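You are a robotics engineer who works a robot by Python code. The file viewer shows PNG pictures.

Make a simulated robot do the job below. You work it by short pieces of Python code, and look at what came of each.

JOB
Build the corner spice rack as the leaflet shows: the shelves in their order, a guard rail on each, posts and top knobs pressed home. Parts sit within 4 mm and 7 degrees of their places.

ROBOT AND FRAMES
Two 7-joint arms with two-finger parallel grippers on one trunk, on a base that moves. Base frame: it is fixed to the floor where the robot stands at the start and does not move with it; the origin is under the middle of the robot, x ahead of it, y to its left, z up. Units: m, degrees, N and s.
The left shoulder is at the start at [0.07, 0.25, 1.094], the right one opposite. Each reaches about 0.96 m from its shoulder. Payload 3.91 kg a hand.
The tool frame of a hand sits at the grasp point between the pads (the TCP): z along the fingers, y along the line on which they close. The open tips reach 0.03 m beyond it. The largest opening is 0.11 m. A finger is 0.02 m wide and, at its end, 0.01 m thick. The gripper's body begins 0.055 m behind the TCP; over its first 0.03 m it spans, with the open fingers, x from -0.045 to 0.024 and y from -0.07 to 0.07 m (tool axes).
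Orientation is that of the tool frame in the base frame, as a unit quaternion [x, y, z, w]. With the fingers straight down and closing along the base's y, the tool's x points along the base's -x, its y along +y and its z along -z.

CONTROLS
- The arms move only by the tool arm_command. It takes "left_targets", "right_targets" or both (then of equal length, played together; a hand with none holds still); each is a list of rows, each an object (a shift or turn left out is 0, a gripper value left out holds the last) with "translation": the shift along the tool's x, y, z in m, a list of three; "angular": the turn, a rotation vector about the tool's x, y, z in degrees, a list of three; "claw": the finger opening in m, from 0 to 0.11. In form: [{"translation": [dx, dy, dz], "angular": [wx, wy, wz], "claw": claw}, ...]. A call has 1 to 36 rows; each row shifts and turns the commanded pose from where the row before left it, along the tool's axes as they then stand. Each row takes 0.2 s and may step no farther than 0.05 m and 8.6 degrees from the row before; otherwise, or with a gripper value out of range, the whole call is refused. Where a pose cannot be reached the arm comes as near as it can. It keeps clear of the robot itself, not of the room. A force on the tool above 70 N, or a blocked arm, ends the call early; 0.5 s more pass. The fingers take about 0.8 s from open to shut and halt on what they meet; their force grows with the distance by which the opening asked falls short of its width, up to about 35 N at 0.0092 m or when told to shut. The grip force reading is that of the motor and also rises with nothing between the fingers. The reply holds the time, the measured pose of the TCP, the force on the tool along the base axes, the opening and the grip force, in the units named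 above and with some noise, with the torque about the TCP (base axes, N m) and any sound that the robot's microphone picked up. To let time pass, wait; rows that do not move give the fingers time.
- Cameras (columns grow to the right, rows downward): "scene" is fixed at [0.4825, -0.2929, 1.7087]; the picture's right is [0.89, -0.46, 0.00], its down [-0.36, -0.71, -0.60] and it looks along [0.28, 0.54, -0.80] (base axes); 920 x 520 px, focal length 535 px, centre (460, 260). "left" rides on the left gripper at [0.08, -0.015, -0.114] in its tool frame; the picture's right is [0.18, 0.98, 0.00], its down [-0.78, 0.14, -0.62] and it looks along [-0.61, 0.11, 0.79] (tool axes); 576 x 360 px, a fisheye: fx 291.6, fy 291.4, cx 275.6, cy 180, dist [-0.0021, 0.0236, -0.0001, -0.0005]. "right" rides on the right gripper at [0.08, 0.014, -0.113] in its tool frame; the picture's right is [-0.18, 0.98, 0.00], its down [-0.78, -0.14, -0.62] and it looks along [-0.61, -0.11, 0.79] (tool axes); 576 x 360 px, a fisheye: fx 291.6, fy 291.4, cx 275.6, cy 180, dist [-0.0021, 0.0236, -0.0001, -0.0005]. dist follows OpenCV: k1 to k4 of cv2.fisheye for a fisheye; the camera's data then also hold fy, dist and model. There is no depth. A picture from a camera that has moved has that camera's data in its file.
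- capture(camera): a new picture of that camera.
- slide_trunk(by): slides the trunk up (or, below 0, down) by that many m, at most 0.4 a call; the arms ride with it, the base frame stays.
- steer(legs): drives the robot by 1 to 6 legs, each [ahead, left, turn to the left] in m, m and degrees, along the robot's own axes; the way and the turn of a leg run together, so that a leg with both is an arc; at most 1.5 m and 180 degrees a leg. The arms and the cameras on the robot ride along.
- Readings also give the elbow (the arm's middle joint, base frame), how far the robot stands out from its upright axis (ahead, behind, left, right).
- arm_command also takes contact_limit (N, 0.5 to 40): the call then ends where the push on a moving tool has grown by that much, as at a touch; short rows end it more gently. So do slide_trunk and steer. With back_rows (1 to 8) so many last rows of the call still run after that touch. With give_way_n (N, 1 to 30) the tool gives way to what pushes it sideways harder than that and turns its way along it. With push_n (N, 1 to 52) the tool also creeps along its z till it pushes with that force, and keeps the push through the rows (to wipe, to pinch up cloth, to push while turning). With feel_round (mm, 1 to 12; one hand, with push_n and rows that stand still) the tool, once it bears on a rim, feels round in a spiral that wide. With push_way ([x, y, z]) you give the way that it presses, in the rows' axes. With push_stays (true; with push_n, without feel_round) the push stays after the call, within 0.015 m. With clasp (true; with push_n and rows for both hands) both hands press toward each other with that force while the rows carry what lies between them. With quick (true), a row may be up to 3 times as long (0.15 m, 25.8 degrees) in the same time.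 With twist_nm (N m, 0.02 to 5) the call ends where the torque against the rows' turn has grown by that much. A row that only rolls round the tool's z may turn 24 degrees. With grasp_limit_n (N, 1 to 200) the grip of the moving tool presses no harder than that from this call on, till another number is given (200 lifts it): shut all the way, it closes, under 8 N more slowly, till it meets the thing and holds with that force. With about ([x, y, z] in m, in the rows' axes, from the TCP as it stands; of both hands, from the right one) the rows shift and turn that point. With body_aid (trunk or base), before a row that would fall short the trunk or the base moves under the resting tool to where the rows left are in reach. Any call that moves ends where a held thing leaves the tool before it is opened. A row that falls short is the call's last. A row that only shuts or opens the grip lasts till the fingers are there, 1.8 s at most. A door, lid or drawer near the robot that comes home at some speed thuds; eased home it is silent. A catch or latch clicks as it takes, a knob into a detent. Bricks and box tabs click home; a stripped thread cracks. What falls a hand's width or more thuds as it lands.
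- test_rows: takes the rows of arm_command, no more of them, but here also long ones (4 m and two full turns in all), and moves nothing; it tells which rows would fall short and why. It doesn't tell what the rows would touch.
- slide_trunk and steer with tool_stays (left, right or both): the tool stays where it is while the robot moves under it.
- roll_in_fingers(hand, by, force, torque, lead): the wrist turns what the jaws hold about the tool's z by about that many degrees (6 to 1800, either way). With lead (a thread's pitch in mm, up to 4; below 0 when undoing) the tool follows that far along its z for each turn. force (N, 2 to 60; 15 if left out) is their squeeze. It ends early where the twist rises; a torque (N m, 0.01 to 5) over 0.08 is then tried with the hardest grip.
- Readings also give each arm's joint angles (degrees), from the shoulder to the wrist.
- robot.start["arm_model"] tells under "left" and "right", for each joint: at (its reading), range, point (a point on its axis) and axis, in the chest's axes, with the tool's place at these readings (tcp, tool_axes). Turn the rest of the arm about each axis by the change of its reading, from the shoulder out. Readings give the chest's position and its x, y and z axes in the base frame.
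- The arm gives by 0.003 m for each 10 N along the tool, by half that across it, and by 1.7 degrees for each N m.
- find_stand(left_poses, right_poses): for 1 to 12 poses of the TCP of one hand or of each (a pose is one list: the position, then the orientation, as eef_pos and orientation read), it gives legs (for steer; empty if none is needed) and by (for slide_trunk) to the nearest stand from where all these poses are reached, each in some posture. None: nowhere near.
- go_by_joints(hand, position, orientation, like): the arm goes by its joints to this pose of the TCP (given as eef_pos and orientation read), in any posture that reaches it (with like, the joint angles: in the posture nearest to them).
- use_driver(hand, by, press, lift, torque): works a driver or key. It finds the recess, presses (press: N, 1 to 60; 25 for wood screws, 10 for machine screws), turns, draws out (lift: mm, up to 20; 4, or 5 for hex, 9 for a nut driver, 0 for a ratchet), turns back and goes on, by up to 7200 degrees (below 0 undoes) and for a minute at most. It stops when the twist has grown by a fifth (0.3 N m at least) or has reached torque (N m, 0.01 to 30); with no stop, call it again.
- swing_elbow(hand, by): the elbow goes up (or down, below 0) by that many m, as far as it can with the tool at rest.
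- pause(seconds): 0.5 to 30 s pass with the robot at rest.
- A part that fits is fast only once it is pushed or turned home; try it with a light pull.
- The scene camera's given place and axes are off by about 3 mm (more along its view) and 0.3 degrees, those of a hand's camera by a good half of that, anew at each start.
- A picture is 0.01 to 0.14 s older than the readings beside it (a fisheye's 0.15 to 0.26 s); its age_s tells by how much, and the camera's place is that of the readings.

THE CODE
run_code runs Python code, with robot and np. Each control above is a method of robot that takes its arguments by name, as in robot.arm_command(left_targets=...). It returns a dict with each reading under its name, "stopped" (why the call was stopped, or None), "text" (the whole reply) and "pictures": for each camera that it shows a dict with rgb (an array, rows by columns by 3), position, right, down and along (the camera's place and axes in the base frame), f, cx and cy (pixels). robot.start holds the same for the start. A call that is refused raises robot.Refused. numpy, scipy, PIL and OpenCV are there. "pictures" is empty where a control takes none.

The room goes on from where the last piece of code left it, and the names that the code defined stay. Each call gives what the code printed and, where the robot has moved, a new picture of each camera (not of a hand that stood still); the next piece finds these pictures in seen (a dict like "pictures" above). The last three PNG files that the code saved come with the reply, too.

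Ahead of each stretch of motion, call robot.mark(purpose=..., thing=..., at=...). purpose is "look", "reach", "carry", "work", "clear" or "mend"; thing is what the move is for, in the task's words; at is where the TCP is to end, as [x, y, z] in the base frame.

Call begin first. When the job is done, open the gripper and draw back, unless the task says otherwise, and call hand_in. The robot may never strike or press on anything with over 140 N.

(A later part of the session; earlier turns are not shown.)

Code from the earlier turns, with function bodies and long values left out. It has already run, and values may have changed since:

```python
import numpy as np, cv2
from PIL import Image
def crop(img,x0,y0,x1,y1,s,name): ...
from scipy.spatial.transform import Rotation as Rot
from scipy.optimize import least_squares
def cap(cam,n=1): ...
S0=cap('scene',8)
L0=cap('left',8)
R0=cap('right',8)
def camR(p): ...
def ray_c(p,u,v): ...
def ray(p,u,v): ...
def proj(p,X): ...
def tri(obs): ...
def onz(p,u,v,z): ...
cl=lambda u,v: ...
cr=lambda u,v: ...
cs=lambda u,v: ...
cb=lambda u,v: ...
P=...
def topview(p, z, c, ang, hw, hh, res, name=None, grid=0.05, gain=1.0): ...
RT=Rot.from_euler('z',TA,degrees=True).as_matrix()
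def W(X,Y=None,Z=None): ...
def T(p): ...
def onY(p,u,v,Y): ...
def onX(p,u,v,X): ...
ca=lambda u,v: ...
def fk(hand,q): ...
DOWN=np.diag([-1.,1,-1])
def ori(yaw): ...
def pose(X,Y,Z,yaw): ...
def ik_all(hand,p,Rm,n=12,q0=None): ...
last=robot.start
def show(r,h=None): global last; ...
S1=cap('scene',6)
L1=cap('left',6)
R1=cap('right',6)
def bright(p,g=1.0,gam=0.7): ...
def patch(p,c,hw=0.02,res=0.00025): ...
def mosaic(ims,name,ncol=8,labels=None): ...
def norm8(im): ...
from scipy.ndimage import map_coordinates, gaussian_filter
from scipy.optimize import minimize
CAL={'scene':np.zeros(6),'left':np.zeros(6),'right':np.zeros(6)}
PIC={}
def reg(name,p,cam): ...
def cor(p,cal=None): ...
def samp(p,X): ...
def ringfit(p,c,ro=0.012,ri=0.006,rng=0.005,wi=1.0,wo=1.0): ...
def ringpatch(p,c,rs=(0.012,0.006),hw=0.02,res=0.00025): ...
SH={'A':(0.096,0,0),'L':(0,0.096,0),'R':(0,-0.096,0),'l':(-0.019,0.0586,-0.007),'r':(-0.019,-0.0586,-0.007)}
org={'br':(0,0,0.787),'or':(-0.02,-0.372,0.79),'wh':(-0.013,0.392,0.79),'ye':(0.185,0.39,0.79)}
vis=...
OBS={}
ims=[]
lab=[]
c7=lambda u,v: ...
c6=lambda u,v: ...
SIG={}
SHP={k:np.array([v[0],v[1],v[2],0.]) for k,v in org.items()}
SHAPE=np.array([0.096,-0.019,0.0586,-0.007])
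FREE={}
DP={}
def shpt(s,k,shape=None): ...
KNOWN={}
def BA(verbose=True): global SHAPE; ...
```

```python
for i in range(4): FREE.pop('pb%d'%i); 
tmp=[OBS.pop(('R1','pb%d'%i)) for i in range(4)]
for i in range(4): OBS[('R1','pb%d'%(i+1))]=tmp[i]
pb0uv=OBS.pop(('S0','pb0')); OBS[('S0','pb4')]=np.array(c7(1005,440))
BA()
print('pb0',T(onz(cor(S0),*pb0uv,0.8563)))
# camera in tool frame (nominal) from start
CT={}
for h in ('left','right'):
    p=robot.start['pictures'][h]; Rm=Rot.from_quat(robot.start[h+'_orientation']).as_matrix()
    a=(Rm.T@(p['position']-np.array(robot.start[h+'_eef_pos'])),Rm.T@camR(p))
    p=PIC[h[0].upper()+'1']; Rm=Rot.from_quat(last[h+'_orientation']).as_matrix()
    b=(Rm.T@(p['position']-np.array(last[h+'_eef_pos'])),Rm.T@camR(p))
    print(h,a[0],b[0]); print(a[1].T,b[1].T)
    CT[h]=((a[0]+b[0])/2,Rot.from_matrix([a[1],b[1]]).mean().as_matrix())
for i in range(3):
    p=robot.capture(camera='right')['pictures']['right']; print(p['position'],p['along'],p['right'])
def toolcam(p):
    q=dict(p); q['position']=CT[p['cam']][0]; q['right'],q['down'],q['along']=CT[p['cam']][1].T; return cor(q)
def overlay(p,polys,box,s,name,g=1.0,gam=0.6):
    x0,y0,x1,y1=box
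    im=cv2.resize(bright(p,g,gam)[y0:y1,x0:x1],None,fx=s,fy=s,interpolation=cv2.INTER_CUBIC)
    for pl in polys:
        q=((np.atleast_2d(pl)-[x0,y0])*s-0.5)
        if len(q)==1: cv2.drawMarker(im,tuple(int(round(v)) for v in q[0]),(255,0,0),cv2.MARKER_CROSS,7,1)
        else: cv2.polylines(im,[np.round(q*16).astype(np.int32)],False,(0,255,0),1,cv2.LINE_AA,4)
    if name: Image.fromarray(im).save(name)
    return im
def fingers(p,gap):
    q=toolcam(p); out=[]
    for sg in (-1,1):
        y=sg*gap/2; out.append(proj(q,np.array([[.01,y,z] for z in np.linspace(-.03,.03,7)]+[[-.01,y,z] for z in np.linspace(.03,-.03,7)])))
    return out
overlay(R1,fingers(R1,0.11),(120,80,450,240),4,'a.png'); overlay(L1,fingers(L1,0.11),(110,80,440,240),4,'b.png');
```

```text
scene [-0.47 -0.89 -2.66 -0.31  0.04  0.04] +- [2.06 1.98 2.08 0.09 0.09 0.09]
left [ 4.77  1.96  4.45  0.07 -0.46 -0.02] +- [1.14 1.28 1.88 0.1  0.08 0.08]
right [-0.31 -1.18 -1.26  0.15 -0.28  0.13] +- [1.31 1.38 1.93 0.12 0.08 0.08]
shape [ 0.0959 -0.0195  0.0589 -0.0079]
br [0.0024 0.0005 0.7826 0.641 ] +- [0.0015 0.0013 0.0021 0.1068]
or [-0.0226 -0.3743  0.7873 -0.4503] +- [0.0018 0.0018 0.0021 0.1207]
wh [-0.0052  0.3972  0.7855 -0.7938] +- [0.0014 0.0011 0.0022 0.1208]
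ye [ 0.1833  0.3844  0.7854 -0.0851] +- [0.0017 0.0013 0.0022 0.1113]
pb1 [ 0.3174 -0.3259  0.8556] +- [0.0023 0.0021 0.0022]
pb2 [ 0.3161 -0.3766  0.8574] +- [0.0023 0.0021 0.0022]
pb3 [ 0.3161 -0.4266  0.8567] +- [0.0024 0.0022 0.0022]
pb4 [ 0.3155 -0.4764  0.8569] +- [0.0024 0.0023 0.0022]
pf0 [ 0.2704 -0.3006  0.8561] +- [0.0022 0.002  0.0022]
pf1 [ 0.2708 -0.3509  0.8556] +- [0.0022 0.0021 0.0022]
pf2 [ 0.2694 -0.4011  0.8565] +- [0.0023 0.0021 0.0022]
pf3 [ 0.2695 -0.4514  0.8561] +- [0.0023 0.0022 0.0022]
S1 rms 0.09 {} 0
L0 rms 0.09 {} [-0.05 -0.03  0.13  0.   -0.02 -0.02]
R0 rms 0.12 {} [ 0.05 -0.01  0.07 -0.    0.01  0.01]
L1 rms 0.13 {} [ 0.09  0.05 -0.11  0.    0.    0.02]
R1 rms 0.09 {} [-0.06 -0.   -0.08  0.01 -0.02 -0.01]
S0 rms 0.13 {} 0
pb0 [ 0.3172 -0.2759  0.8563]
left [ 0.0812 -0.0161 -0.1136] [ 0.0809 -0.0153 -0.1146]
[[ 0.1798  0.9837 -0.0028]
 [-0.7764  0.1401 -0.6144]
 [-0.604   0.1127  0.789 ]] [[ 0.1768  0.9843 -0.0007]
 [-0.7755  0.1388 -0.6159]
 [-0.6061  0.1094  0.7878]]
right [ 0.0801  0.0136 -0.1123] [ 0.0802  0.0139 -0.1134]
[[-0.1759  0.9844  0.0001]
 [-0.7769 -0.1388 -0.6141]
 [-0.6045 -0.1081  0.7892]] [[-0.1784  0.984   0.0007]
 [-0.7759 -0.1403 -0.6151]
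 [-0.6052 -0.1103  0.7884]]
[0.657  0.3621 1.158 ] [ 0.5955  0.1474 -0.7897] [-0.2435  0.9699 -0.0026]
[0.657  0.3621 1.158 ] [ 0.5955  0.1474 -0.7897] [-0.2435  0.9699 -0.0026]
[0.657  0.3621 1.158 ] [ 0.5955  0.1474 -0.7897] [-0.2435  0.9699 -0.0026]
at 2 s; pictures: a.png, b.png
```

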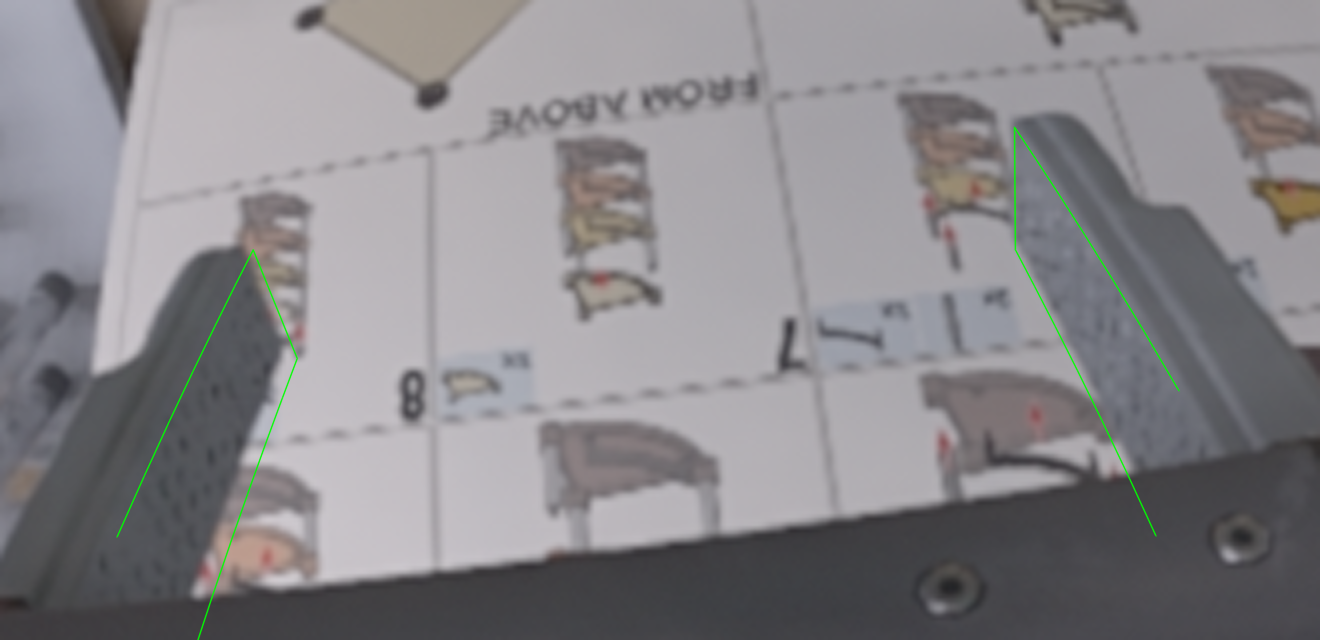

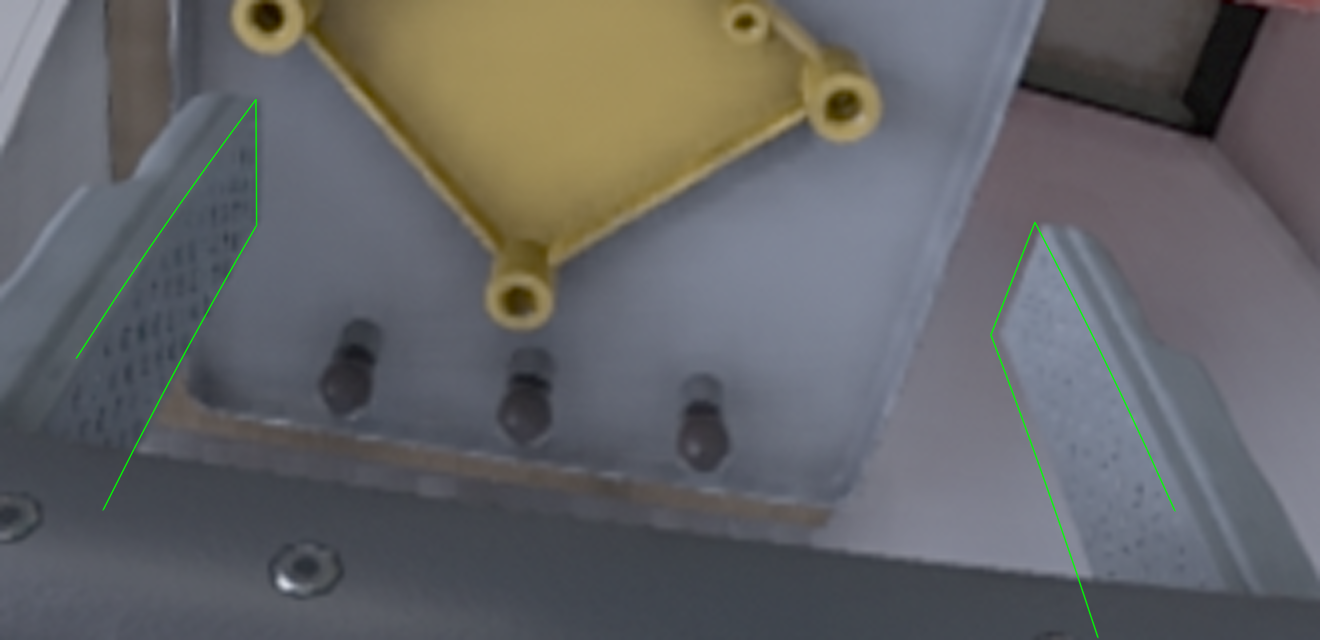

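```python
from scipy.spatial.transform import Slerp
from scipy.ndimage import gaussian_filter1d
CTS={h:[CT[h],CT[h]] for h in CT}
GAP={'left':0.11,'right':0.11}
def tcp_of(p,h):
    Rm=camR(p)@CT[h][1].T; return np.array(p['position'])-Rm@CT[h][0],Rm
def now(h):
    return tcp_of(robot.capture(camera=h)['pictures'][h],h)
def eul(Rm): return Rot.from_matrix(RT.T@Rm@DOWN).as_euler('zyx',degrees=True)
def note_ct(r,h):
    p=r['pictures'].get(h)
    if p is None: return
    Rm=Rot.from_quat(r[h+'_orientation']).as_matrix()
    CTS[h].append((Rm.T@(p['position']-np.array(r[h+'_eef_pos'])),Rm.T@camR(p)))
def plan(h,wps,v=0.04,w=7.0,blend=0.03,start=None,acc=0.014,vend=None):
    """wps: list of (posT, yaw or R, gap or None). Smooth path; v in m per row"""
    p0,R0_=now(h) if start is None else start
    Ps=[p0]+[W(a[0]) for a in wps]; Rs=[R0_]+[ori(a[1]) if np.isscalar(a[1]) else a[1] for a in wps]
    gs=[GAP[h]]
    for a in wps: gs.append(gs[-1] if len(a)<3 or a[2] is None else a[2])
    Ps=np.array(Ps); rv=np.array([Rot.from_matrix(R_@R0_.T).as_rotvec() for R_ in Rs])
    k=v/np.radians(w)
    Q=np.c_[Ps,rv*k,gs]; L=np.linalg.norm(np.diff(Q[:,:6],axis=0),axis=1)+1e-9
    pts=[Q[0]]
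    for i in range(1,len(Q)-1):
        bl_=blend[i-1] if np.ndim(blend) else blend
        b1=min(bl_,L[i-1]*(0.5 if i>1 else 0.95)); b2=min(bl_,L[i]*(0.5 if i<len(Q)-2 else 0.95))
        a=Q[i]+(Q[i-1]-Q[i])*b1/L[i-1]; c=Q[i]+(Q[i+1]-Q[i])*b2/L[i]
        for t in np.linspace(0,1,20): pts.append((1-t)**2*a+2*t*(1-t)*Q[i]+t*t*c)
    pts.append(Q[-1]); pts=np.array(pts)
    d=np.diff(pts,axis=0); ds=np.maximum(np.linalg.norm(d[:,:3],axis=1),np.linalg.norm(d[:,3:6],axis=1))+1e-12
    s=np.r_[0,np.cumsum(ds)]
    for n in range(1,200):
        i=np.arange(n); prof=np.minimum(v,np.minimum((i+0.6)*acc,(n-i-0.4)*(vend or acc)))
        if prof.sum()>=s[-1]: break
    ss=np.cumsum(prof)/prof.sum()*s[-1]
    X=np.array([np.interp(ss,s,pts[:,j]) for j in range(7)]).T
    rows=[]; p,Rm=p0,R0_; anyg=any(len(a)>2 and a[2] is not None for a in wps)
    for x in X:
        R2=Rot.from_rotvec(x[3:6]/k).as_matrix()@R0_
        row={'translation':[float(a) for a in Rm.T@(x[:3]-p)],'angular':[float(a) for a in Rot.from_matrix(Rm.T@R2).as_rotvec(degrees=True)]}
        if anyg: row['claw']=float(np.clip(x[6],0,0.11))
        rows.append(row); p,Rm=x[:3],R2
    return rows
def run(h,rows,quiet=False,**kw):
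    r=robot.arm_command(**{h+'_targets':rows},**kw)
    for row in rows:
        if 'claw' in row: GAP[h]=row['claw']
    note_ct(r,h)
    show(r,h); p,Rm=now(h); print('   cam-tcp',T(p),np.round(eul(Rm),2))
    return r
def mark(purpose,thing,at): robot.mark(purpose=purpose,thing=thing,at=[float(x) for x in W(at)])
def snap(name,cam,n=6): return reg(name,cap(cam,n),cam)
tgt=np.array([0.2704,-0.3006,0.91])
rows=plan('right',[((0.17,-0.28,0.98),-12,0.045),(tgt,-15,0.036)],blend=0.08)
print(len(rows),robot.test_rows(right_targets=rows)['text'])
mark('reach','post 1',(0.2704,-0.3006,0.828))
r=run('right',rows); print(list(r['pictures']))
R2=snap('R2','right')
overlay(R2,fingers(R2,last['right_finger_gap'])+[proj(cor(R2),W(v)) for v in FREE.values()],(110,0,440,240),4,'a.png');
```

```text
12 every row is in reach
stopped: None | t 5.8
right T [ 0.2691 -0.3035  0.9097] yaw,ry,rx [-14.94  -0.04   0.11] F [ 0.9 -0.4  0.6] M [0.03 0.01 0.01] gap 0.0349 gf 0.1 
   q [89.6, 41.3, -88.1, 78.9, -90.6, 91.3, -127.1] elbow [-0.04 -0.52  1.09]
   extra {"right joints allow a turn about the tool's z of": [300.0, -40.0]}
   cam-tcp [ 0.2694 -0.3038  0.9099] [-15.13   0.11   0.09]
[]
at 6 s; pictures: scene, right, a.png
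```

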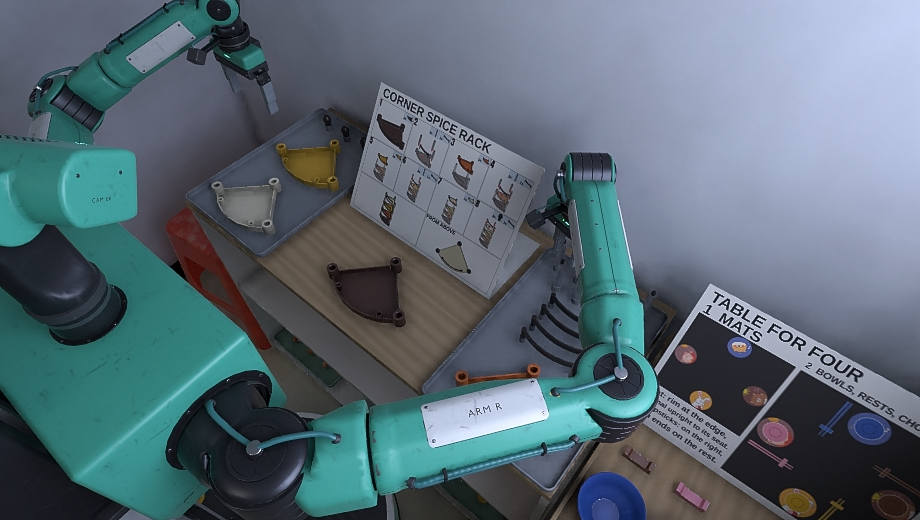

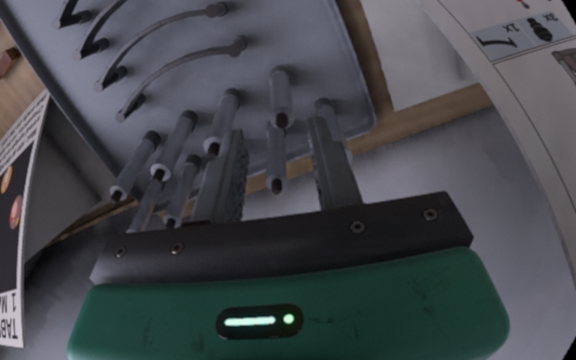

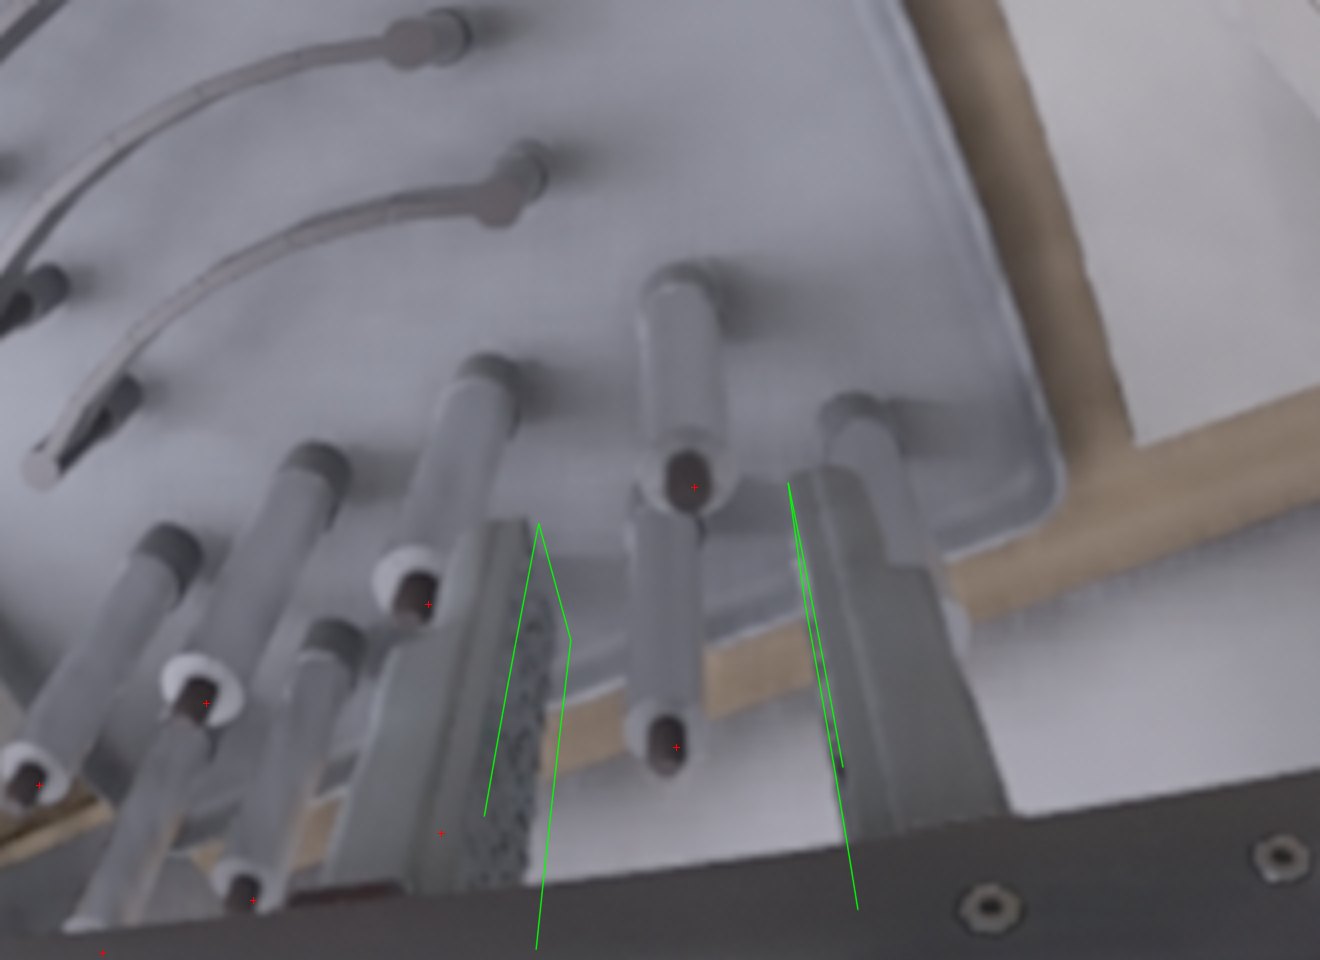

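```python
def note_ct(r,h):
    p=robot.capture(camera=h)['pictures'][h]
    Rm=Rot.from_quat(r[h+'_orientation']).as_matrix()
    Rc=camR(p)@CT[h][1].T
    CTS[h].append((Rc.T@(p['position']-np.array(r[h+'_eef_pos'])),Rm.T@camR(p)))
def upd_ct():
    for h in CT:
        CT[h]=(np.mean([a for a,b in CTS[h]],0),Rot.from_matrix([b for a,b in CTS[h]]).mean().as_matrix())
note_ct(r,'right')
def zoom(p,uv,hw=12,s=10,gam=0.6):
    uu,vv=np.meshgrid((np.arange(2*hw*s)+.5)/s-hw+uv[0]-.5,(np.arange(2*hw*s)+.5)/s-hw+uv[1]-.5)
    im=cv2.remap(p['f32'],uu.astype(np.float32),vv.astype(np.float32),cv2.INTER_CUBIC)
    im=np.clip((im-im.min())/(im.max()-im.min()),0,1); im=(255*im**gam).astype(np.uint8)
    cv2.drawMarker(im,(hw*s,hw*s),(255,0,0),cv2.MARKER_CROSS,7,1); return im
TF={('R1','s1-'):(120.5,251.5),('R1','s2-'):(177.5,247.5),('R1','s2+'):(357.7,227.2),('R1','s1+'):(430.5,214.4),
    ('L1','s1-'):(113,210),('L1','s2-'):(186.3,222.3),('L1','s2+'):(375.5,244.5),('L1','s1+'):(434,248.5)}
mosaic([zoom(PIC[p],uv) for (p,k),uv in TF.items()],'a.png',4,[p+k for p,k in TF])
FF={('R1','n-'):(181,142),('R1','f-'):(190.5,167),('R1','n+'):(374,110),('R1','f+'):(374,139),('R2','n-'):(242,130),('R2','f-'):(249,157),('R2','n+'):(307,119),('R2','f+'):(310,148),
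('L1','n-'):(174,104),('L1','f-'):(175,136),('L1','n+'):(370,137),('L1','f+'):(360,164)}
mosaic([zoom(PIC[p],uv,gam=1) for (p,k),uv in FF.items()],'b.png',4,[p+k for p,k in FF])
q=toolcam(R2)
for uv in [(102,232),(445,192)]:
    o,d=ray(q,*uv); print(o+d*(0.024-o[0])/d[0],o+d*(-0.055-o[2])/d[2])
```

```text
[ 0.024  -0.0603 -0.0529] [ 0.026  -0.0577 -0.055 ]
[ 0.024   0.0538 -0.0547] [ 0.0243  0.0536 -0.055 ]
at 6 s; pictures: a.png, b.png
```

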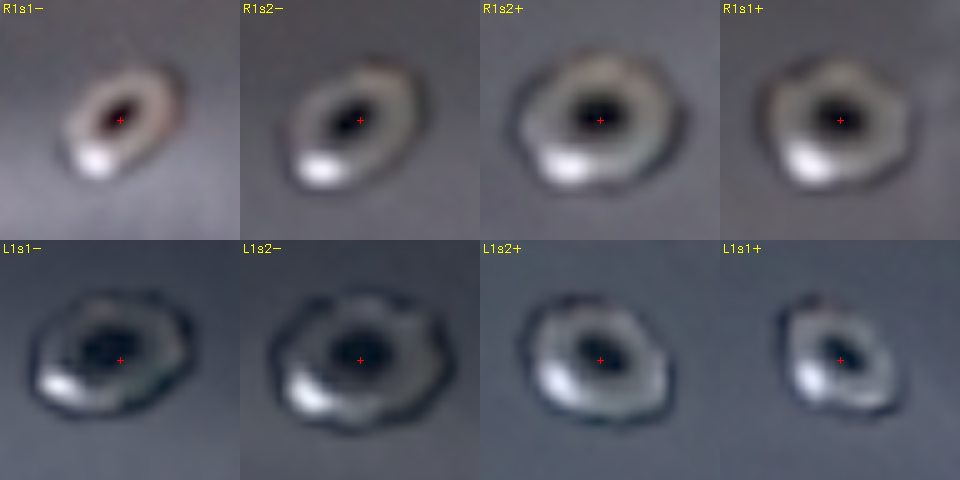

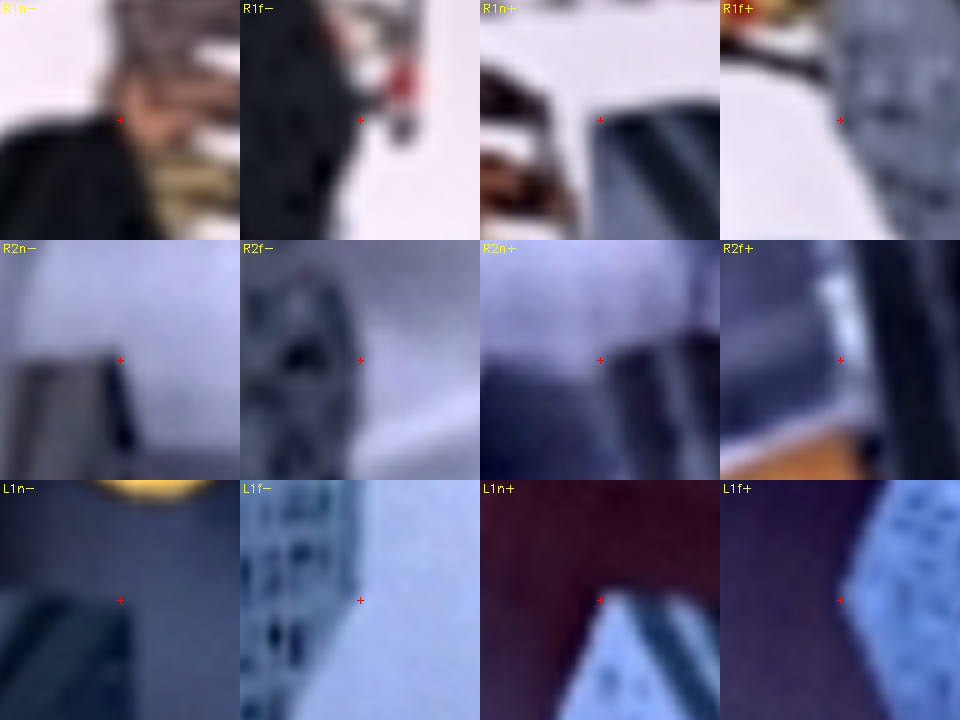

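```python
for k,d in zip(list(TF),[(0,-.4),(-.9,0),(-.3,-.4),(-.1,-.2),(-.9,-.9),(0,-.6),(.1,-.5),(.2,-.4)]): TF[k]=np.array(TF[k])+d
FF.pop(('R2','f+'))
for k,d in zip(list(FF),[(-.5,-.5),(-.3,-1),(-1,-.9),(0,0),(-.2,-.9),(0,0),(0,-.8),(1.2,0),(-.2,-.3),(.3,-.9),(0,-1)]): FF[k]=np.array(FF[k])+d
FG={'R1':0.1099,'R2':0.0349,'L1':0.1097}
TP=np.array([24.5,46,25,-62,-62,10,29.5,0.])  # screw x,y1,y2,z1,z2, finger half width, tip z, gap offset
def toolres(cal,tp):
    res=[]
    def tc(p):
        q=dict(p); q['position']=CT[p['cam']][0]; q['right'],q['down'],q['along']=CT[p['cam']][1].T; return cor(q,cal[p['cam']])
    cs_={n:tc(PIC[n]) for n in FG}
    for (p,k),uv in TF.items():
        i=int(k[1]); sg=1 if k[2]=='+' else -1
        res.append((proj(cs_[p],np.array([tp[0],sg*tp[i],tp[2+i]])*1e-3)-uv)/0.6)
    for (p,k),uv in FF.items():
        sg=1 if k[1]=='+' else -1
        res.append((proj(cs_[p],np.array([tp[5]*(1 if k[0]=='n' else -1),sg*(FG[p]*500+tp[7]),tp[6]])*1e-3)-uv)/[0.6,0.7 if k[0]=='n' else 1.5])
    res.append([(tp[0]-24.3)/0.7,(tp[3]-tp[4])/0.5,(tp[5]-10)/0.5,(tp[6]-30)/0.7,tp[7]/0.7])
    return np.concatenate(res)
def BA(verbose=True,showfree=True):
    global SHAPE,TP
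    sk=sorted({k[:2] for _,k in OBS if k[:2] in SHP and len(k)==3}); fk_=sorted({k for _,k in OBS if not(k[:2] in SHP and len(k)==3)})
    pk=sorted({p for p,_ in OBS if PIC[p]['cam']!='scene'})
    for k in fk_:
        if k not in FREE: FREE[k]=np.array(KNOWN[k][0]) if k in KNOWN else T(tri([(cor(PIC[p]),uv) for (p,kk),uv in OBS.items() if kk==k])[0])
    cams=['scene','left','right']; sc4=np.array([1e3,1e3,1e3,1])
    x0=np.concatenate([CAL[c] for c in cams]+[SHAPE*1e3]+[SHP[k]*sc4 for k in sk]+[FREE[k]*1e3 for k in fk_]+[DP.get(p,np.zeros(6)) for p in pk]+[TP])
    byp={}
    for (p,k),uv in OBS.items(): byp.setdefault(p,[]).append((k,uv))
    def un(x):
        cal={c:x[6*i:6*i+6] for i,c in enumerate(cams)}; shape=x[18:22]/1e3; i=22
        sh={k:x[i+4*j:i+4*j+4]/sc4 for j,k in enumerate(sk)}; i+=4*len(sk)
        fr={k:x[i+3*j:i+3*j+3]/1e3 for j,k in enumerate(fk_)}; i+=3*len(fk_)
        dp={k:x[i+6*j:i+6*j+6] for j,k in enumerate(pk)}
        return cal,shape,sh,fr,dp
    def f(x,rep=False):
        cal,shape,sh,fr,dp=un(x); res=[]; out={}
        pt=lambda k: fr[k] if k in fr else shpt(sh[k[:2]],k[2],shape)
        for p,l in byp.items():
            q=cor(PIC[p],cal[PIC[p]['cam']]+dp.get(p,0))
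            e=proj(q,W(np.array([pt(k) for k,_ in l])))-np.array([uv for _,uv in l])
            out[p]=dict(zip([k for k,_ in l],e))
            res.append((e/np.array([SIG.get((p,k),0.4 if k in fr else 0.2) for k,_ in l])[:,None]).ravel())
        if rep: return out
        res.append(cal['scene']/[3,3,5,.3,.3,.3])
        for c in cams[1:]: res.append(cal[c]/[2,2,3,.25,.25,.25])
        for p in pk: res.append(dp[p]/[.3,.3,.3,.05,.05,.05])
        for k,(v,s) in KNOWN.items(): res.append((pt(k)-v)/s)
        res.append(toolres(cal,x[-8:]))
        return np.concatenate(res)
    s=least_squares(f,x0,loss='soft_l1',f_scale=2,x_scale='jac',max_nfev=25)
    cal,shape,sh,fr,dp=un(s.x); CAL.update(cal); SHAPE=shape; SHP.update(sh); FREE.update(fr); DP.update(dp); TP=s.x[-8:]
    sd=un(np.sqrt(np.diag(np.linalg.inv(s.jac.T@s.jac))))
    if verbose:
        for c in cams: print(c,np.round(CAL[c],2),'+-',np.round(sd[0][c],2))
        print('shape',SHAPE,'tp',np.round(TP,1),'toolres',np.round(np.sqrt(np.mean(toolres(cal,TP)**2)),2))
        for k in sk: print(k,SHP[k],'+-',sd[2][k])
        if showfree:
            for k in fk_: print(k,FREE[k],'+-',sd[3][k])
        for p,o in f(s.x,True).items():
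            print(p,'rms %.2f'%np.sqrt(np.mean(np.array(list(o.values()))**2)),{k:np.round(e,1).tolist() for k,e in o.items() if np.abs(e).max()>0.6},np.round(DP.get(p,0),2))
c4=lambda u,v:np.array((110+u/4,v/4))
for k,uv in {'pf0':(687,483),'pf1':(415,601),'pf2':(196,702),'pf3':(27,787),'pb1':(667,746),'pb2':(244,897)}.items(): OBS[('R2',k)]=c4(*uv)
BA()
def cyl(q,c,r_,z0,z1,world=True):
    a=np.linspace(0,2*np.pi,33); f=W if world else (lambda x:x)
    return [proj(q,f(np.c_[c[0]+r_*np.cos(a),c[1]+r_*np.sin(a),np.full(33,z)])) for z in (z0,z1)]
def corp(p): return cor(p,CAL[p['cam']]+DP.get(p['name'],0))
q=corp(R2); pl=[]
for k in ['pf0','pf1','pf2','pf3','pb1']:
    c=FREE[k]; pl+=cyl(q,c,0.008,0.767,c[2]-0.005)+cyl(q,c,0.004,c[2]-0.005,c[2]+0.005)+cyl(q,c,0.008,0.755,0.755)
overlay(R2,pl+fingers(R2,0.0349),(100,50,360,210),5,'a.png');
```

```text
scene [-0.52 -0.84 -1.97 -0.27  0.08  0.01] +- [1.63 1.76 1.25 0.09 0.08 0.06]
left [ 3.36  1.83  3.9  -0.07 -0.42 -0.01] +- [0.18 0.51 1.03 0.09 0.06 0.05]
right [ 0.35  0.25 -0.93  0.2  -0.23  0.14] +- [0.2  0.51 1.05 0.09 0.07 0.05]
shape [ 0.0958 -0.0194  0.0588 -0.008 ] tp [ 24.1  45.2  24.8 -64.2 -64.2   9.7  30.3   0.9] toolres 0.73
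br [ 0.003  -0.0002  0.7838  0.6725] +- [0.0006 0.0004 0.0012 0.0781]
or [-0.0219 -0.3744  0.7885 -0.4694] +- [0.0006 0.0005 0.0013 0.0955]
wh [-0.0046  0.3958  0.7865 -0.757 ] +- [0.0007 0.0005 0.0013 0.0946]
ye [ 0.1837  0.3831  0.7868 -0.0741] +- [0.0007 0.0005 0.0013 0.0839]
pb1 [ 0.3174 -0.3261  0.8568] +- [0.0011 0.0007 0.0016]
pb2 [ 0.2844 -0.3853  0.9002] +- [0.001  0.001  0.0015]
pb3 [ 0.3162 -0.4266  0.8582] +- [0.0012 0.0009 0.0016]
pb4 [ 0.3156 -0.4763  0.8583] +- [0.0012 0.001  0.0016]
pf0 [ 0.2703 -0.3003  0.8576] +- [0.0009 0.0005 0.0016]
pf1 [ 0.2703 -0.3511  0.8572] +- [0.0009 0.0007 0.0016]
pf2 [ 0.2695 -0.401   0.8578] +- [0.0009 0.0009 0.0015]
pf3 [ 0.2693 -0.4515  0.8581] +- [0.0009 0.0009 0.0014]
S1 rms 0.09 {} 0
L0 rms 0.10 {} [ 0.23  0.15  0.48 -0.02 -0.01 -0.01]
R0 rms 0.12 {} [-0.15 -0.05  0.13 -0.   -0.03 -0.01]
L1 rms 0.14 {} [ 0.06  0.13 -0.37  0.01 -0.03  0.01]
R1 rms 5.13 {'pb2': [-24.8, 3.7]} [-0.68 -0.1  -0.61  0.01 -0.13 -0.03]
S0 rms 0.23 {'pb2': [0.6, -0.2]} 0
R2 rms 0.24 {'pb2': [0.3, -0.7]} [ 0.51 -0.17  0.26  0.01  0.05  0.01]
at 6 s; pictures: a.png
```

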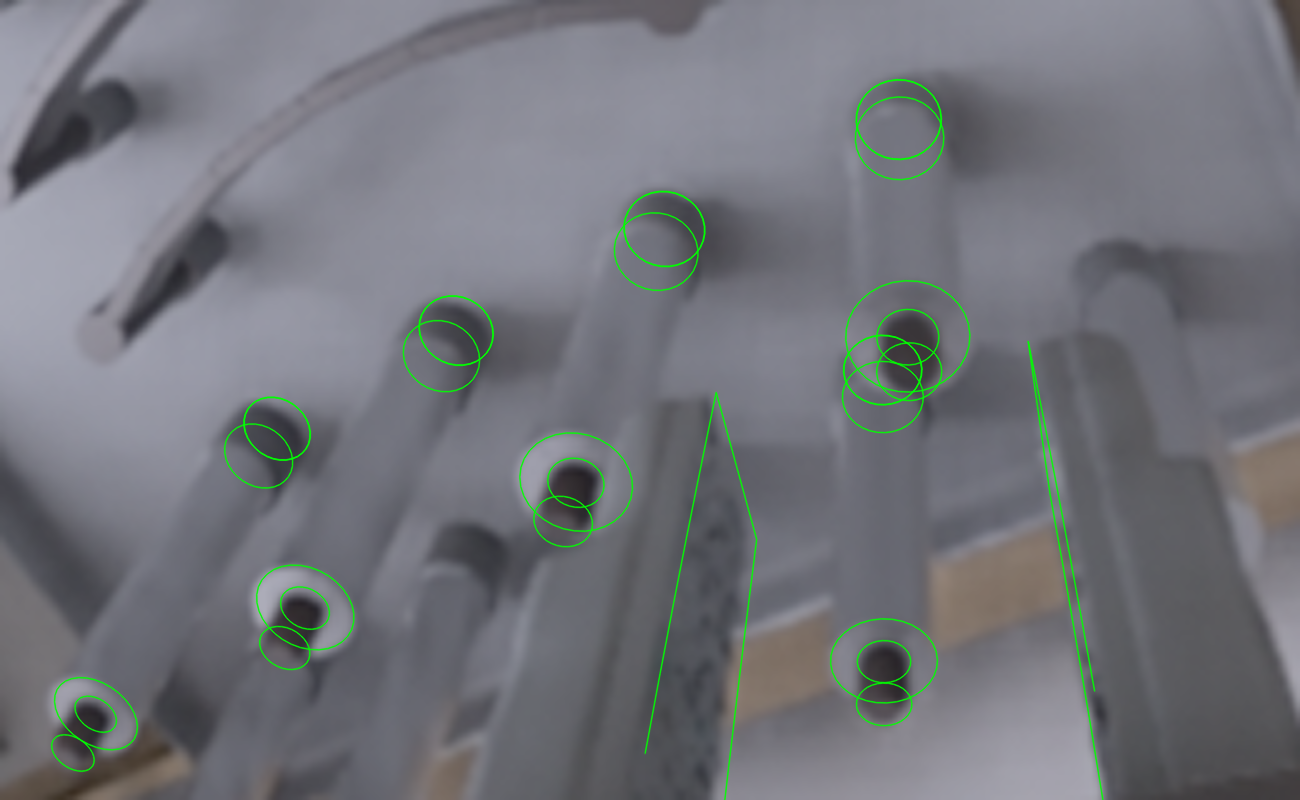

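```python
OBS[('R2','pb3')]=OBS.pop(('R2','pb2')); FREE.pop('pb2'); BA()
c=FREE['pf0']; tgt=np.array([c[0],c[1],0.828])
r=run('right',plan('right',[((c[0],c[1],0.885),-15),(tgt,-15)],v=0.025,acc=0.01))
```

```text
scene [-0.49 -0.78 -2.2  -0.26  0.06  0.03] +- [1.61 1.77 1.24 0.09 0.08 0.06]
left [ 3.36  2.04  3.64 -0.04 -0.4  -0.  ] +- [0.18 0.5  1.03 0.09 0.06 0.05]
right [ 0.33  0.5  -1.19  0.25 -0.23  0.14] +- [0.2  0.51 1.05 0.09 0.07 0.05]
shape [ 0.0958 -0.0194  0.0588 -0.008 ] tp [ 24.1  45.2  24.8 -64.6 -64.5   9.7  30.2   1. ] toolres 0.72
br [ 0.0028 -0.      0.784   0.6641] +- [0.0006 0.0003 0.0012 0.0779]
or [-0.0221 -0.3743  0.7885 -0.476 ] +- [0.0006 0.0005 0.0013 0.0954]
wh [-0.0048  0.3959  0.787  -0.7656] +- [0.0007 0.0005 0.0013 0.0945]
ye [ 0.1835  0.3833  0.7871 -0.0847] +- [0.0007 0.0005 0.0013 0.0837]
pb1 [ 0.3176 -0.3262  0.8568] +- [0.0011 0.0006 0.0016]
pb2 [ 0.3161 -0.3765  0.8585] +- [0.0011 0.0009 0.0016]
pb3 [ 0.3158 -0.4265  0.8578] +- [0.001  0.0009 0.0014]
pb4 [ 0.3156 -0.4762  0.858 ] +- [0.0012 0.001  0.0016]
pf0 [ 0.2705 -0.3004  0.8574] +- [0.0008 0.0005 0.0015]
pf1 [ 0.2704 -0.3512  0.8571] +- [0.0009 0.0007 0.0016]
pf2 [ 0.2694 -0.4011  0.8579] +- [0.0008 0.0008 0.0015]
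pf3 [ 0.2692 -0.4515  0.8583] +- [0.0009 0.0009 0.0014]
S1 rms 0.09 {} 0
L0 rms 0.10 {} [ 0.24  0.11  0.48 -0.02 -0.01 -0.01]
R0 rms 0.12 {} [-0.15 -0.07  0.16 -0.   -0.04 -0.01]
L1 rms 0.14 {} [ 0.08  0.13 -0.37  0.01 -0.02  0.01]
R1 rms 0.19 {} [-0.68 -0.11 -0.42  0.02 -0.11 -0.02]
S0 rms 0.14 {} 0
R2 rms 0.12 {} [ 0.48 -0.08  0.13  0.01  0.05  0.01]
stopped: None | t 7.4
right T [ 0.2694 -0.2978  0.8288] yaw,ry,rx [-14.94  -0.04   0.11] F [ 0.6 -1.1  0.9] M [-0.02 -0.01  0.01] gap 0.0349 gf 0.0 
   q [83.3, 40.4, -89.8, 77.8, -94.2, 84.6, -127.1] elbow [-0.03 -0.51  1.06]
   extra {"right joints allow a turn about the tool's z of": [300.0, -40.0]}
   cam-tcp [ 0.2707 -0.2975  0.8299] [-15.08  -0.03   0.12]
at 7 s; pictures: scene, right
```

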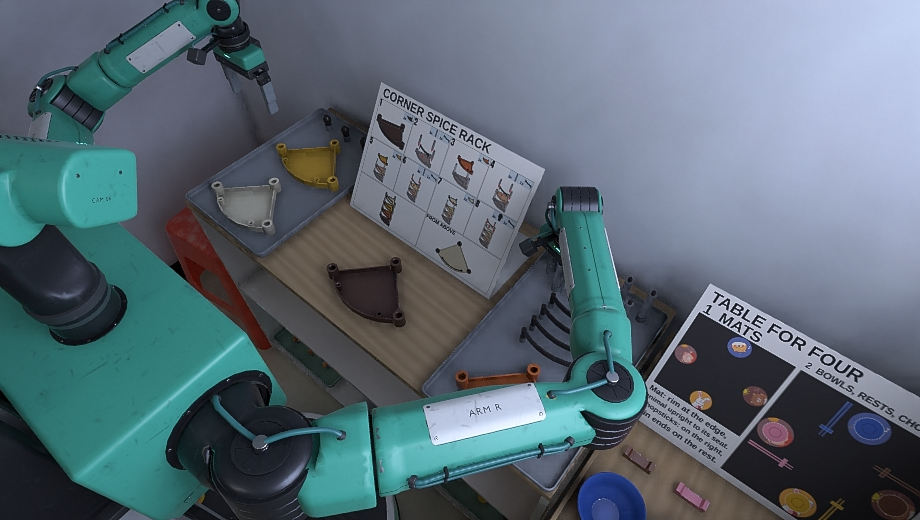

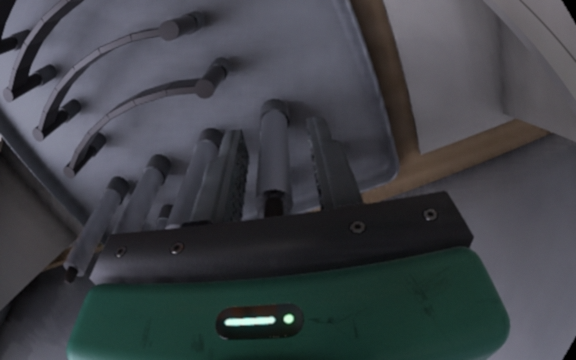

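```python
R3=snap('R3','right'); p,Rm=tcp_of(R3,'right'); print(T(p),eul(Rm))
q=corp(R3); pl=[]
for k in ['pf0','pf1','pf2','pf3']:
    c=FREE[k]; pl+=cyl(q,c,0.008,0.768,c[2]-0.005)+cyl(q,c,0.004,c[2]-0.005,c[2]+0.005)+cyl(q,c,0.0085,0.756,0.756)
overlay(R3,pl+fingers(R3,0.0369),(60,80,360,290),4,'a.png');
```

```text
[ 0.2707 -0.2975  0.8299] [-15.0843  -0.0283   0.1176]
at 7 s; pictures: a.png
```

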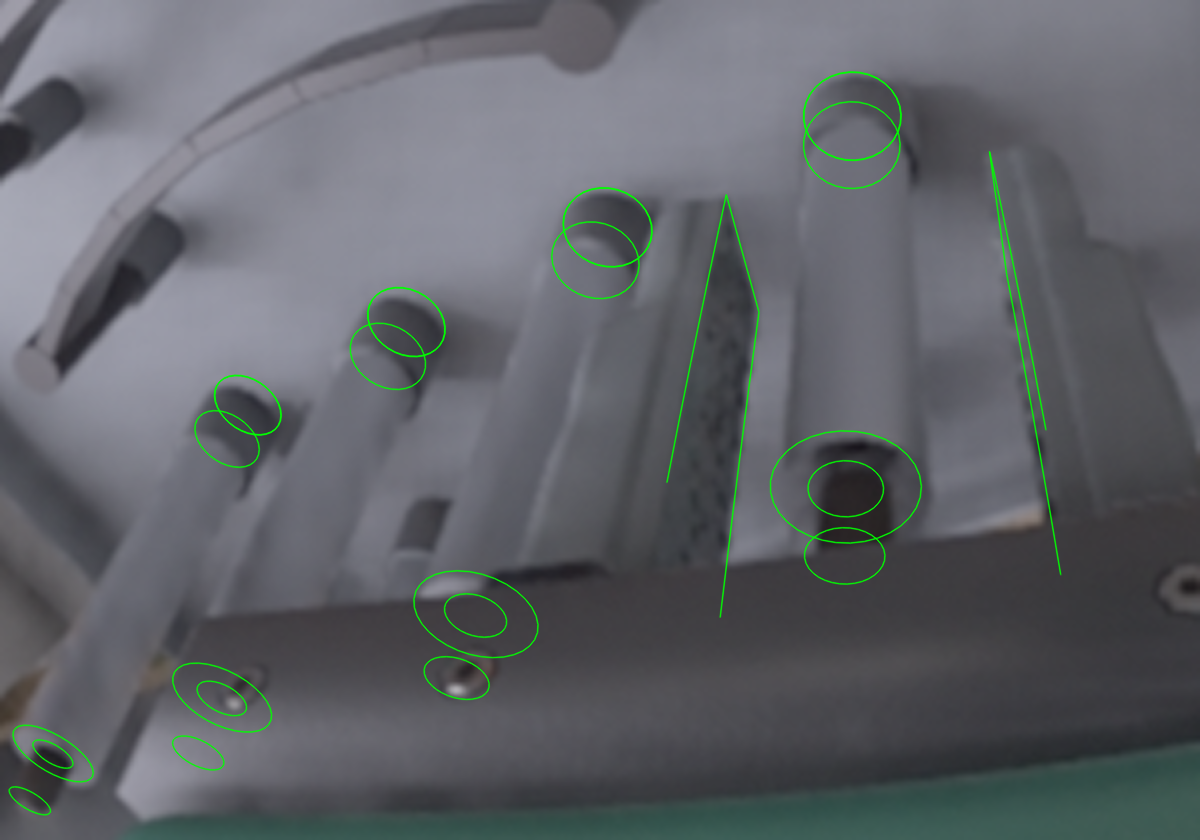

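```python
CMD={'right':(W(0.2715,-0.2972,0.8281),ori(-15)),'left':now('left')}
def run(h,rows,**kw):
    r=robot.arm_command(**{h+'_targets':rows},**kw)
    p,Rm=CMD[h]
    for row in rows:
        if 'claw' in row: GAP[h]=row['claw']
        p=p+Rm@np.array(row.get('translation',[0,0,0])); Rm=Rm@Rot.from_rotvec(row.get('angular',[0,0,0]),degrees=True).as_matrix()
    CMD[h]=(p,Rm)
    note_ct(r,h); upd_ct()
    show(r,h); p,Rm=now(h); print('   cam-tcp',T(p),np.round(eul(Rm),2),'cmd',T(CMD[h][0]),np.round(eul(CMD[h][1]),2),'err mm',np.round((T(p)-T(CMD[h][0]))*1e3,1))
    return r
def go(h,wps,still=0,test=True,cmd={},**kw):
    rows=plan(h,wps,start=CMD[h],**kw)+[{}]*still
    if test:
        t=robot.test_rows(**{h+'_targets':rows})['text']
        if 'every row is in reach' not in t: print(t); raise RuntimeError('reach')
    return run(h,rows,**cmd)
def step(h,dT,claw=None):
    row={'translation':[float(a) for a in CMD[h][1].T@RT@np.array(dT,float)]}
    if claw is not None: row['claw']=claw
    return row
r=run('right',[step('right',(0.0002,-0.0024,0),0.028),{'claw':0.02},{'claw':0.0}])
print(r['text'])
R4=snap('R4','right')
q=toolcam(R4)
overlay(R4,cyl(q,(0,0),0.008,-0.0235,0.061,False)+cyl(q,(0,0),0.004,-0.0235,-0.0335,False),(200,80,350,230),7,'a.png');
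```

```text
stopped: None | t 8.3
right T [ 0.2699 -0.3003  0.8297] yaw,ry,rx [-14.94   0.07   0.15] F [-0.5  1.4  1.5] M [ 0.04  0.   -0.01] gap 0.0148 gf 35.4 
   q [83.3, 40.5, -89.8, 77.7, -94.1, 84.7, -127.3] elbow [-0.04 -0.51  1.06]
   extra {'left_mean force': [0.49, 0.0, 0.03], 'right_mean force': [-0.35, 0.54, 0.42], "right joints allow a turn about the tool's z of": [300.0, -40.0]}
   cam-tcp [ 0.2698 -0.3001  0.8293] [-14.97  -0.01   0.13] cmd [ 0.2717 -0.2996  0.8281] [-15.   0.  -0.] err mm [-1.9 -0.5  1.2]
clock: 8.3
left_eef_pos: [0.5306, 0.7621, 1.0294]
left_orientation: [-0.212, 0.977, -0.001, -0.001]
left_ft_force: [1.1, 0.2, -0.2]
left_mean force: [0.49, 0.0, 0.03]
left_ft_torque: [0.01, -0.03, -0.01]
left_finger_gap: 0.1097
left_gripper_force: 0.0
left_joint angles: [77.5, 63.3, -54.1, 101.2, 89.1, -115.2, 36.0]
left_elbow: [0.1961, 0.8063, 1.0649]
right_eef_pos: [0.9537, 0.1784, 0.8297]
right_orientation: [-0.079, 0.997, 0.001, -0.001]
right_ft_force: [-1.0, 1.1, 1.5]
right_mean force: [-0.35, 0.54, 0.42]
right_ft_torque: [0.04, 0.02, -0.01]
right_finger_gap: 0.0148
right_gripper_force: 35.4
right_joint angles: [83.3, 40.5, -89.8, 77.7, -94.1, 84.7, -127.3]
right_elbow: [0.759, -0.1406, 1.0578]
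right joints allow a turn about the tool's z of: [300.0, -40.0]
trunk travel left (down, up): [-0.529, 0.411]
robot x, y, heading: [0.2021, 0.1536, 24.3]
stands out: [0.748, 0.29, 0.683, 0.567]
chest position: [0.207, 0.1554, 1.0944]
chest axes: [[0.9109, 0.4125, -0.0041], [-0.4125, 0.9109, -0.0007], [0.0035, 0.0023, 1.0]]
at 8 s; pictures: scene, right, a.png
```

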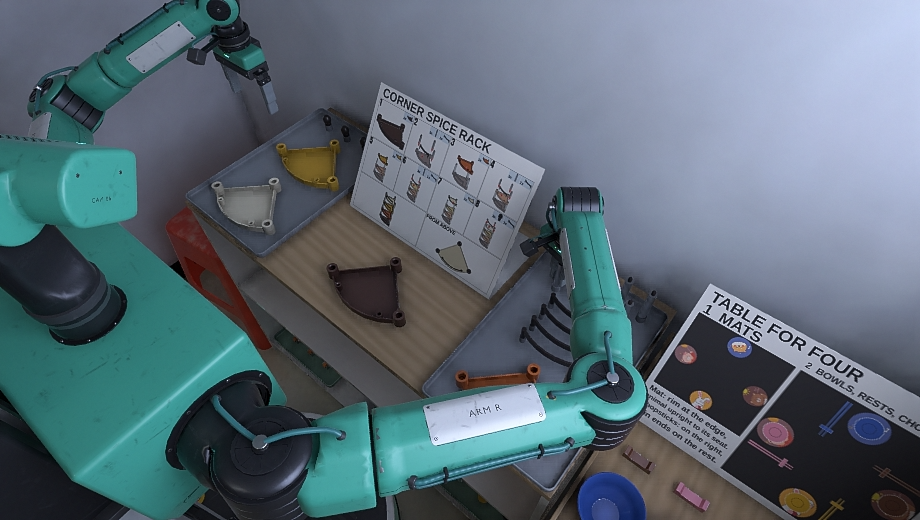

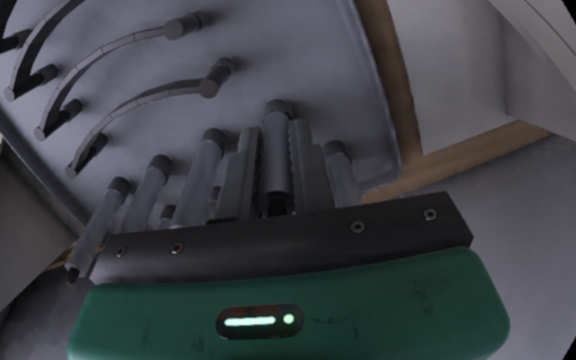

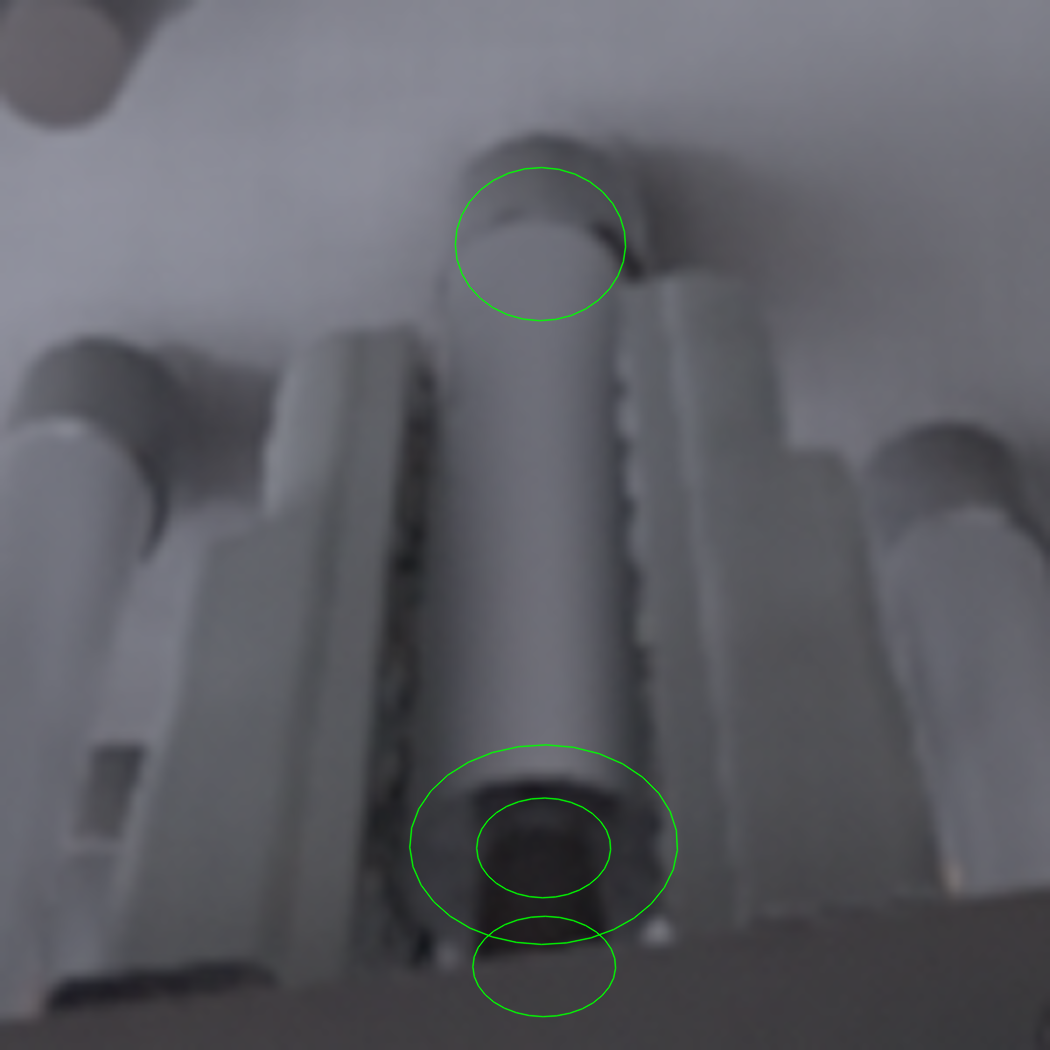

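```python
s=shpt(SHP['br'],'L'); print(s)
def fwd(yaw): return np.array([np.cos(np.radians(yaw)),np.sin(np.radians(yaw)),0])
tgt=s-0.002*fwd(-15); tgt[2]=0.867
c=T(CMD['right'][0])
mark('carry','post 1 to the left socket of the brown shelf',(tgt[0],tgt[1],0.84))
r=go('right',[((c[0],c[1],0.915),-15),((0.08,-0.24,0.92),-15),((tgt[0],tgt[1],0.905),-15),(tgt,-15)],blend=[0.045,0.1,0.035],still=2,vend=0.008)
R5=snap('R5','right'); S5=snap('S5','scene')
def heldpost(p,h,x=-0.002,y=0,zs=0.056,zt=0.071,ztop=-0.0235,tp=None):
    P_,Rm=now(h) if tp is None else tp; q=cor(p); a=np.linspace(0,2*np.pi,33); out=[]
    for r_,z in [(.008,ztop),(.008,zs),(.004,zt)]:
        out.append(proj(q,P_+np.c_[x+r_*np.cos(a),y+r_*np.sin(a),np.full(33,z)]@Rm.T))
    return out
def shelfov(p,s):
    q=cor(p); out=[]
    for k in 'ALRlr':
        c=shpt(s,k); out+=cyl(q,c,0.012 if k.isupper() else 0.0068,c[2],c[2])[:1]
    return out
overlay(R5,heldpost(R5,'right')+shelfov(R5,SHP['br']),(190,40,360,220),6,'a.png');
overlay(S5,heldpost(S5,'right')+shelfov(S5,SHP['br']),(290,190,420,335),8,'b.png');
```

```text
[0.0017 0.0957 0.784 ]
stopped: None | t 12.8
right T [-0.0063  0.0948  0.8687] yaw,ry,rx [-14.94   0.11   0.04] F [-0.  -0.1  0.7] M [ 0.04 -0.01 -0.01] gap 0.0148 gf 35.1 
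   q [86.2, 4.0, -91.8, 105.2, -94.3, 88.9, -63.3] elbow [ 0.04 -0.27  1.07]
   extra {'left_mean force': [0.47, 0.0, 0.18], 'right_mean force': [-0.1, -0.26, -0.42], "right joints allow a turn about the tool's z of": [240.0, -100.0]}
   cam-tcp [-0.0064  0.0959  0.8682] [-14.84   0.06   0.07] cmd [-0.0002  0.0963  0.867 ] [-15.   0.  -0.] err mm [-6.2 -0.4  1.2]
at 13 s; pictures: scene, right, a.png, b.png
```

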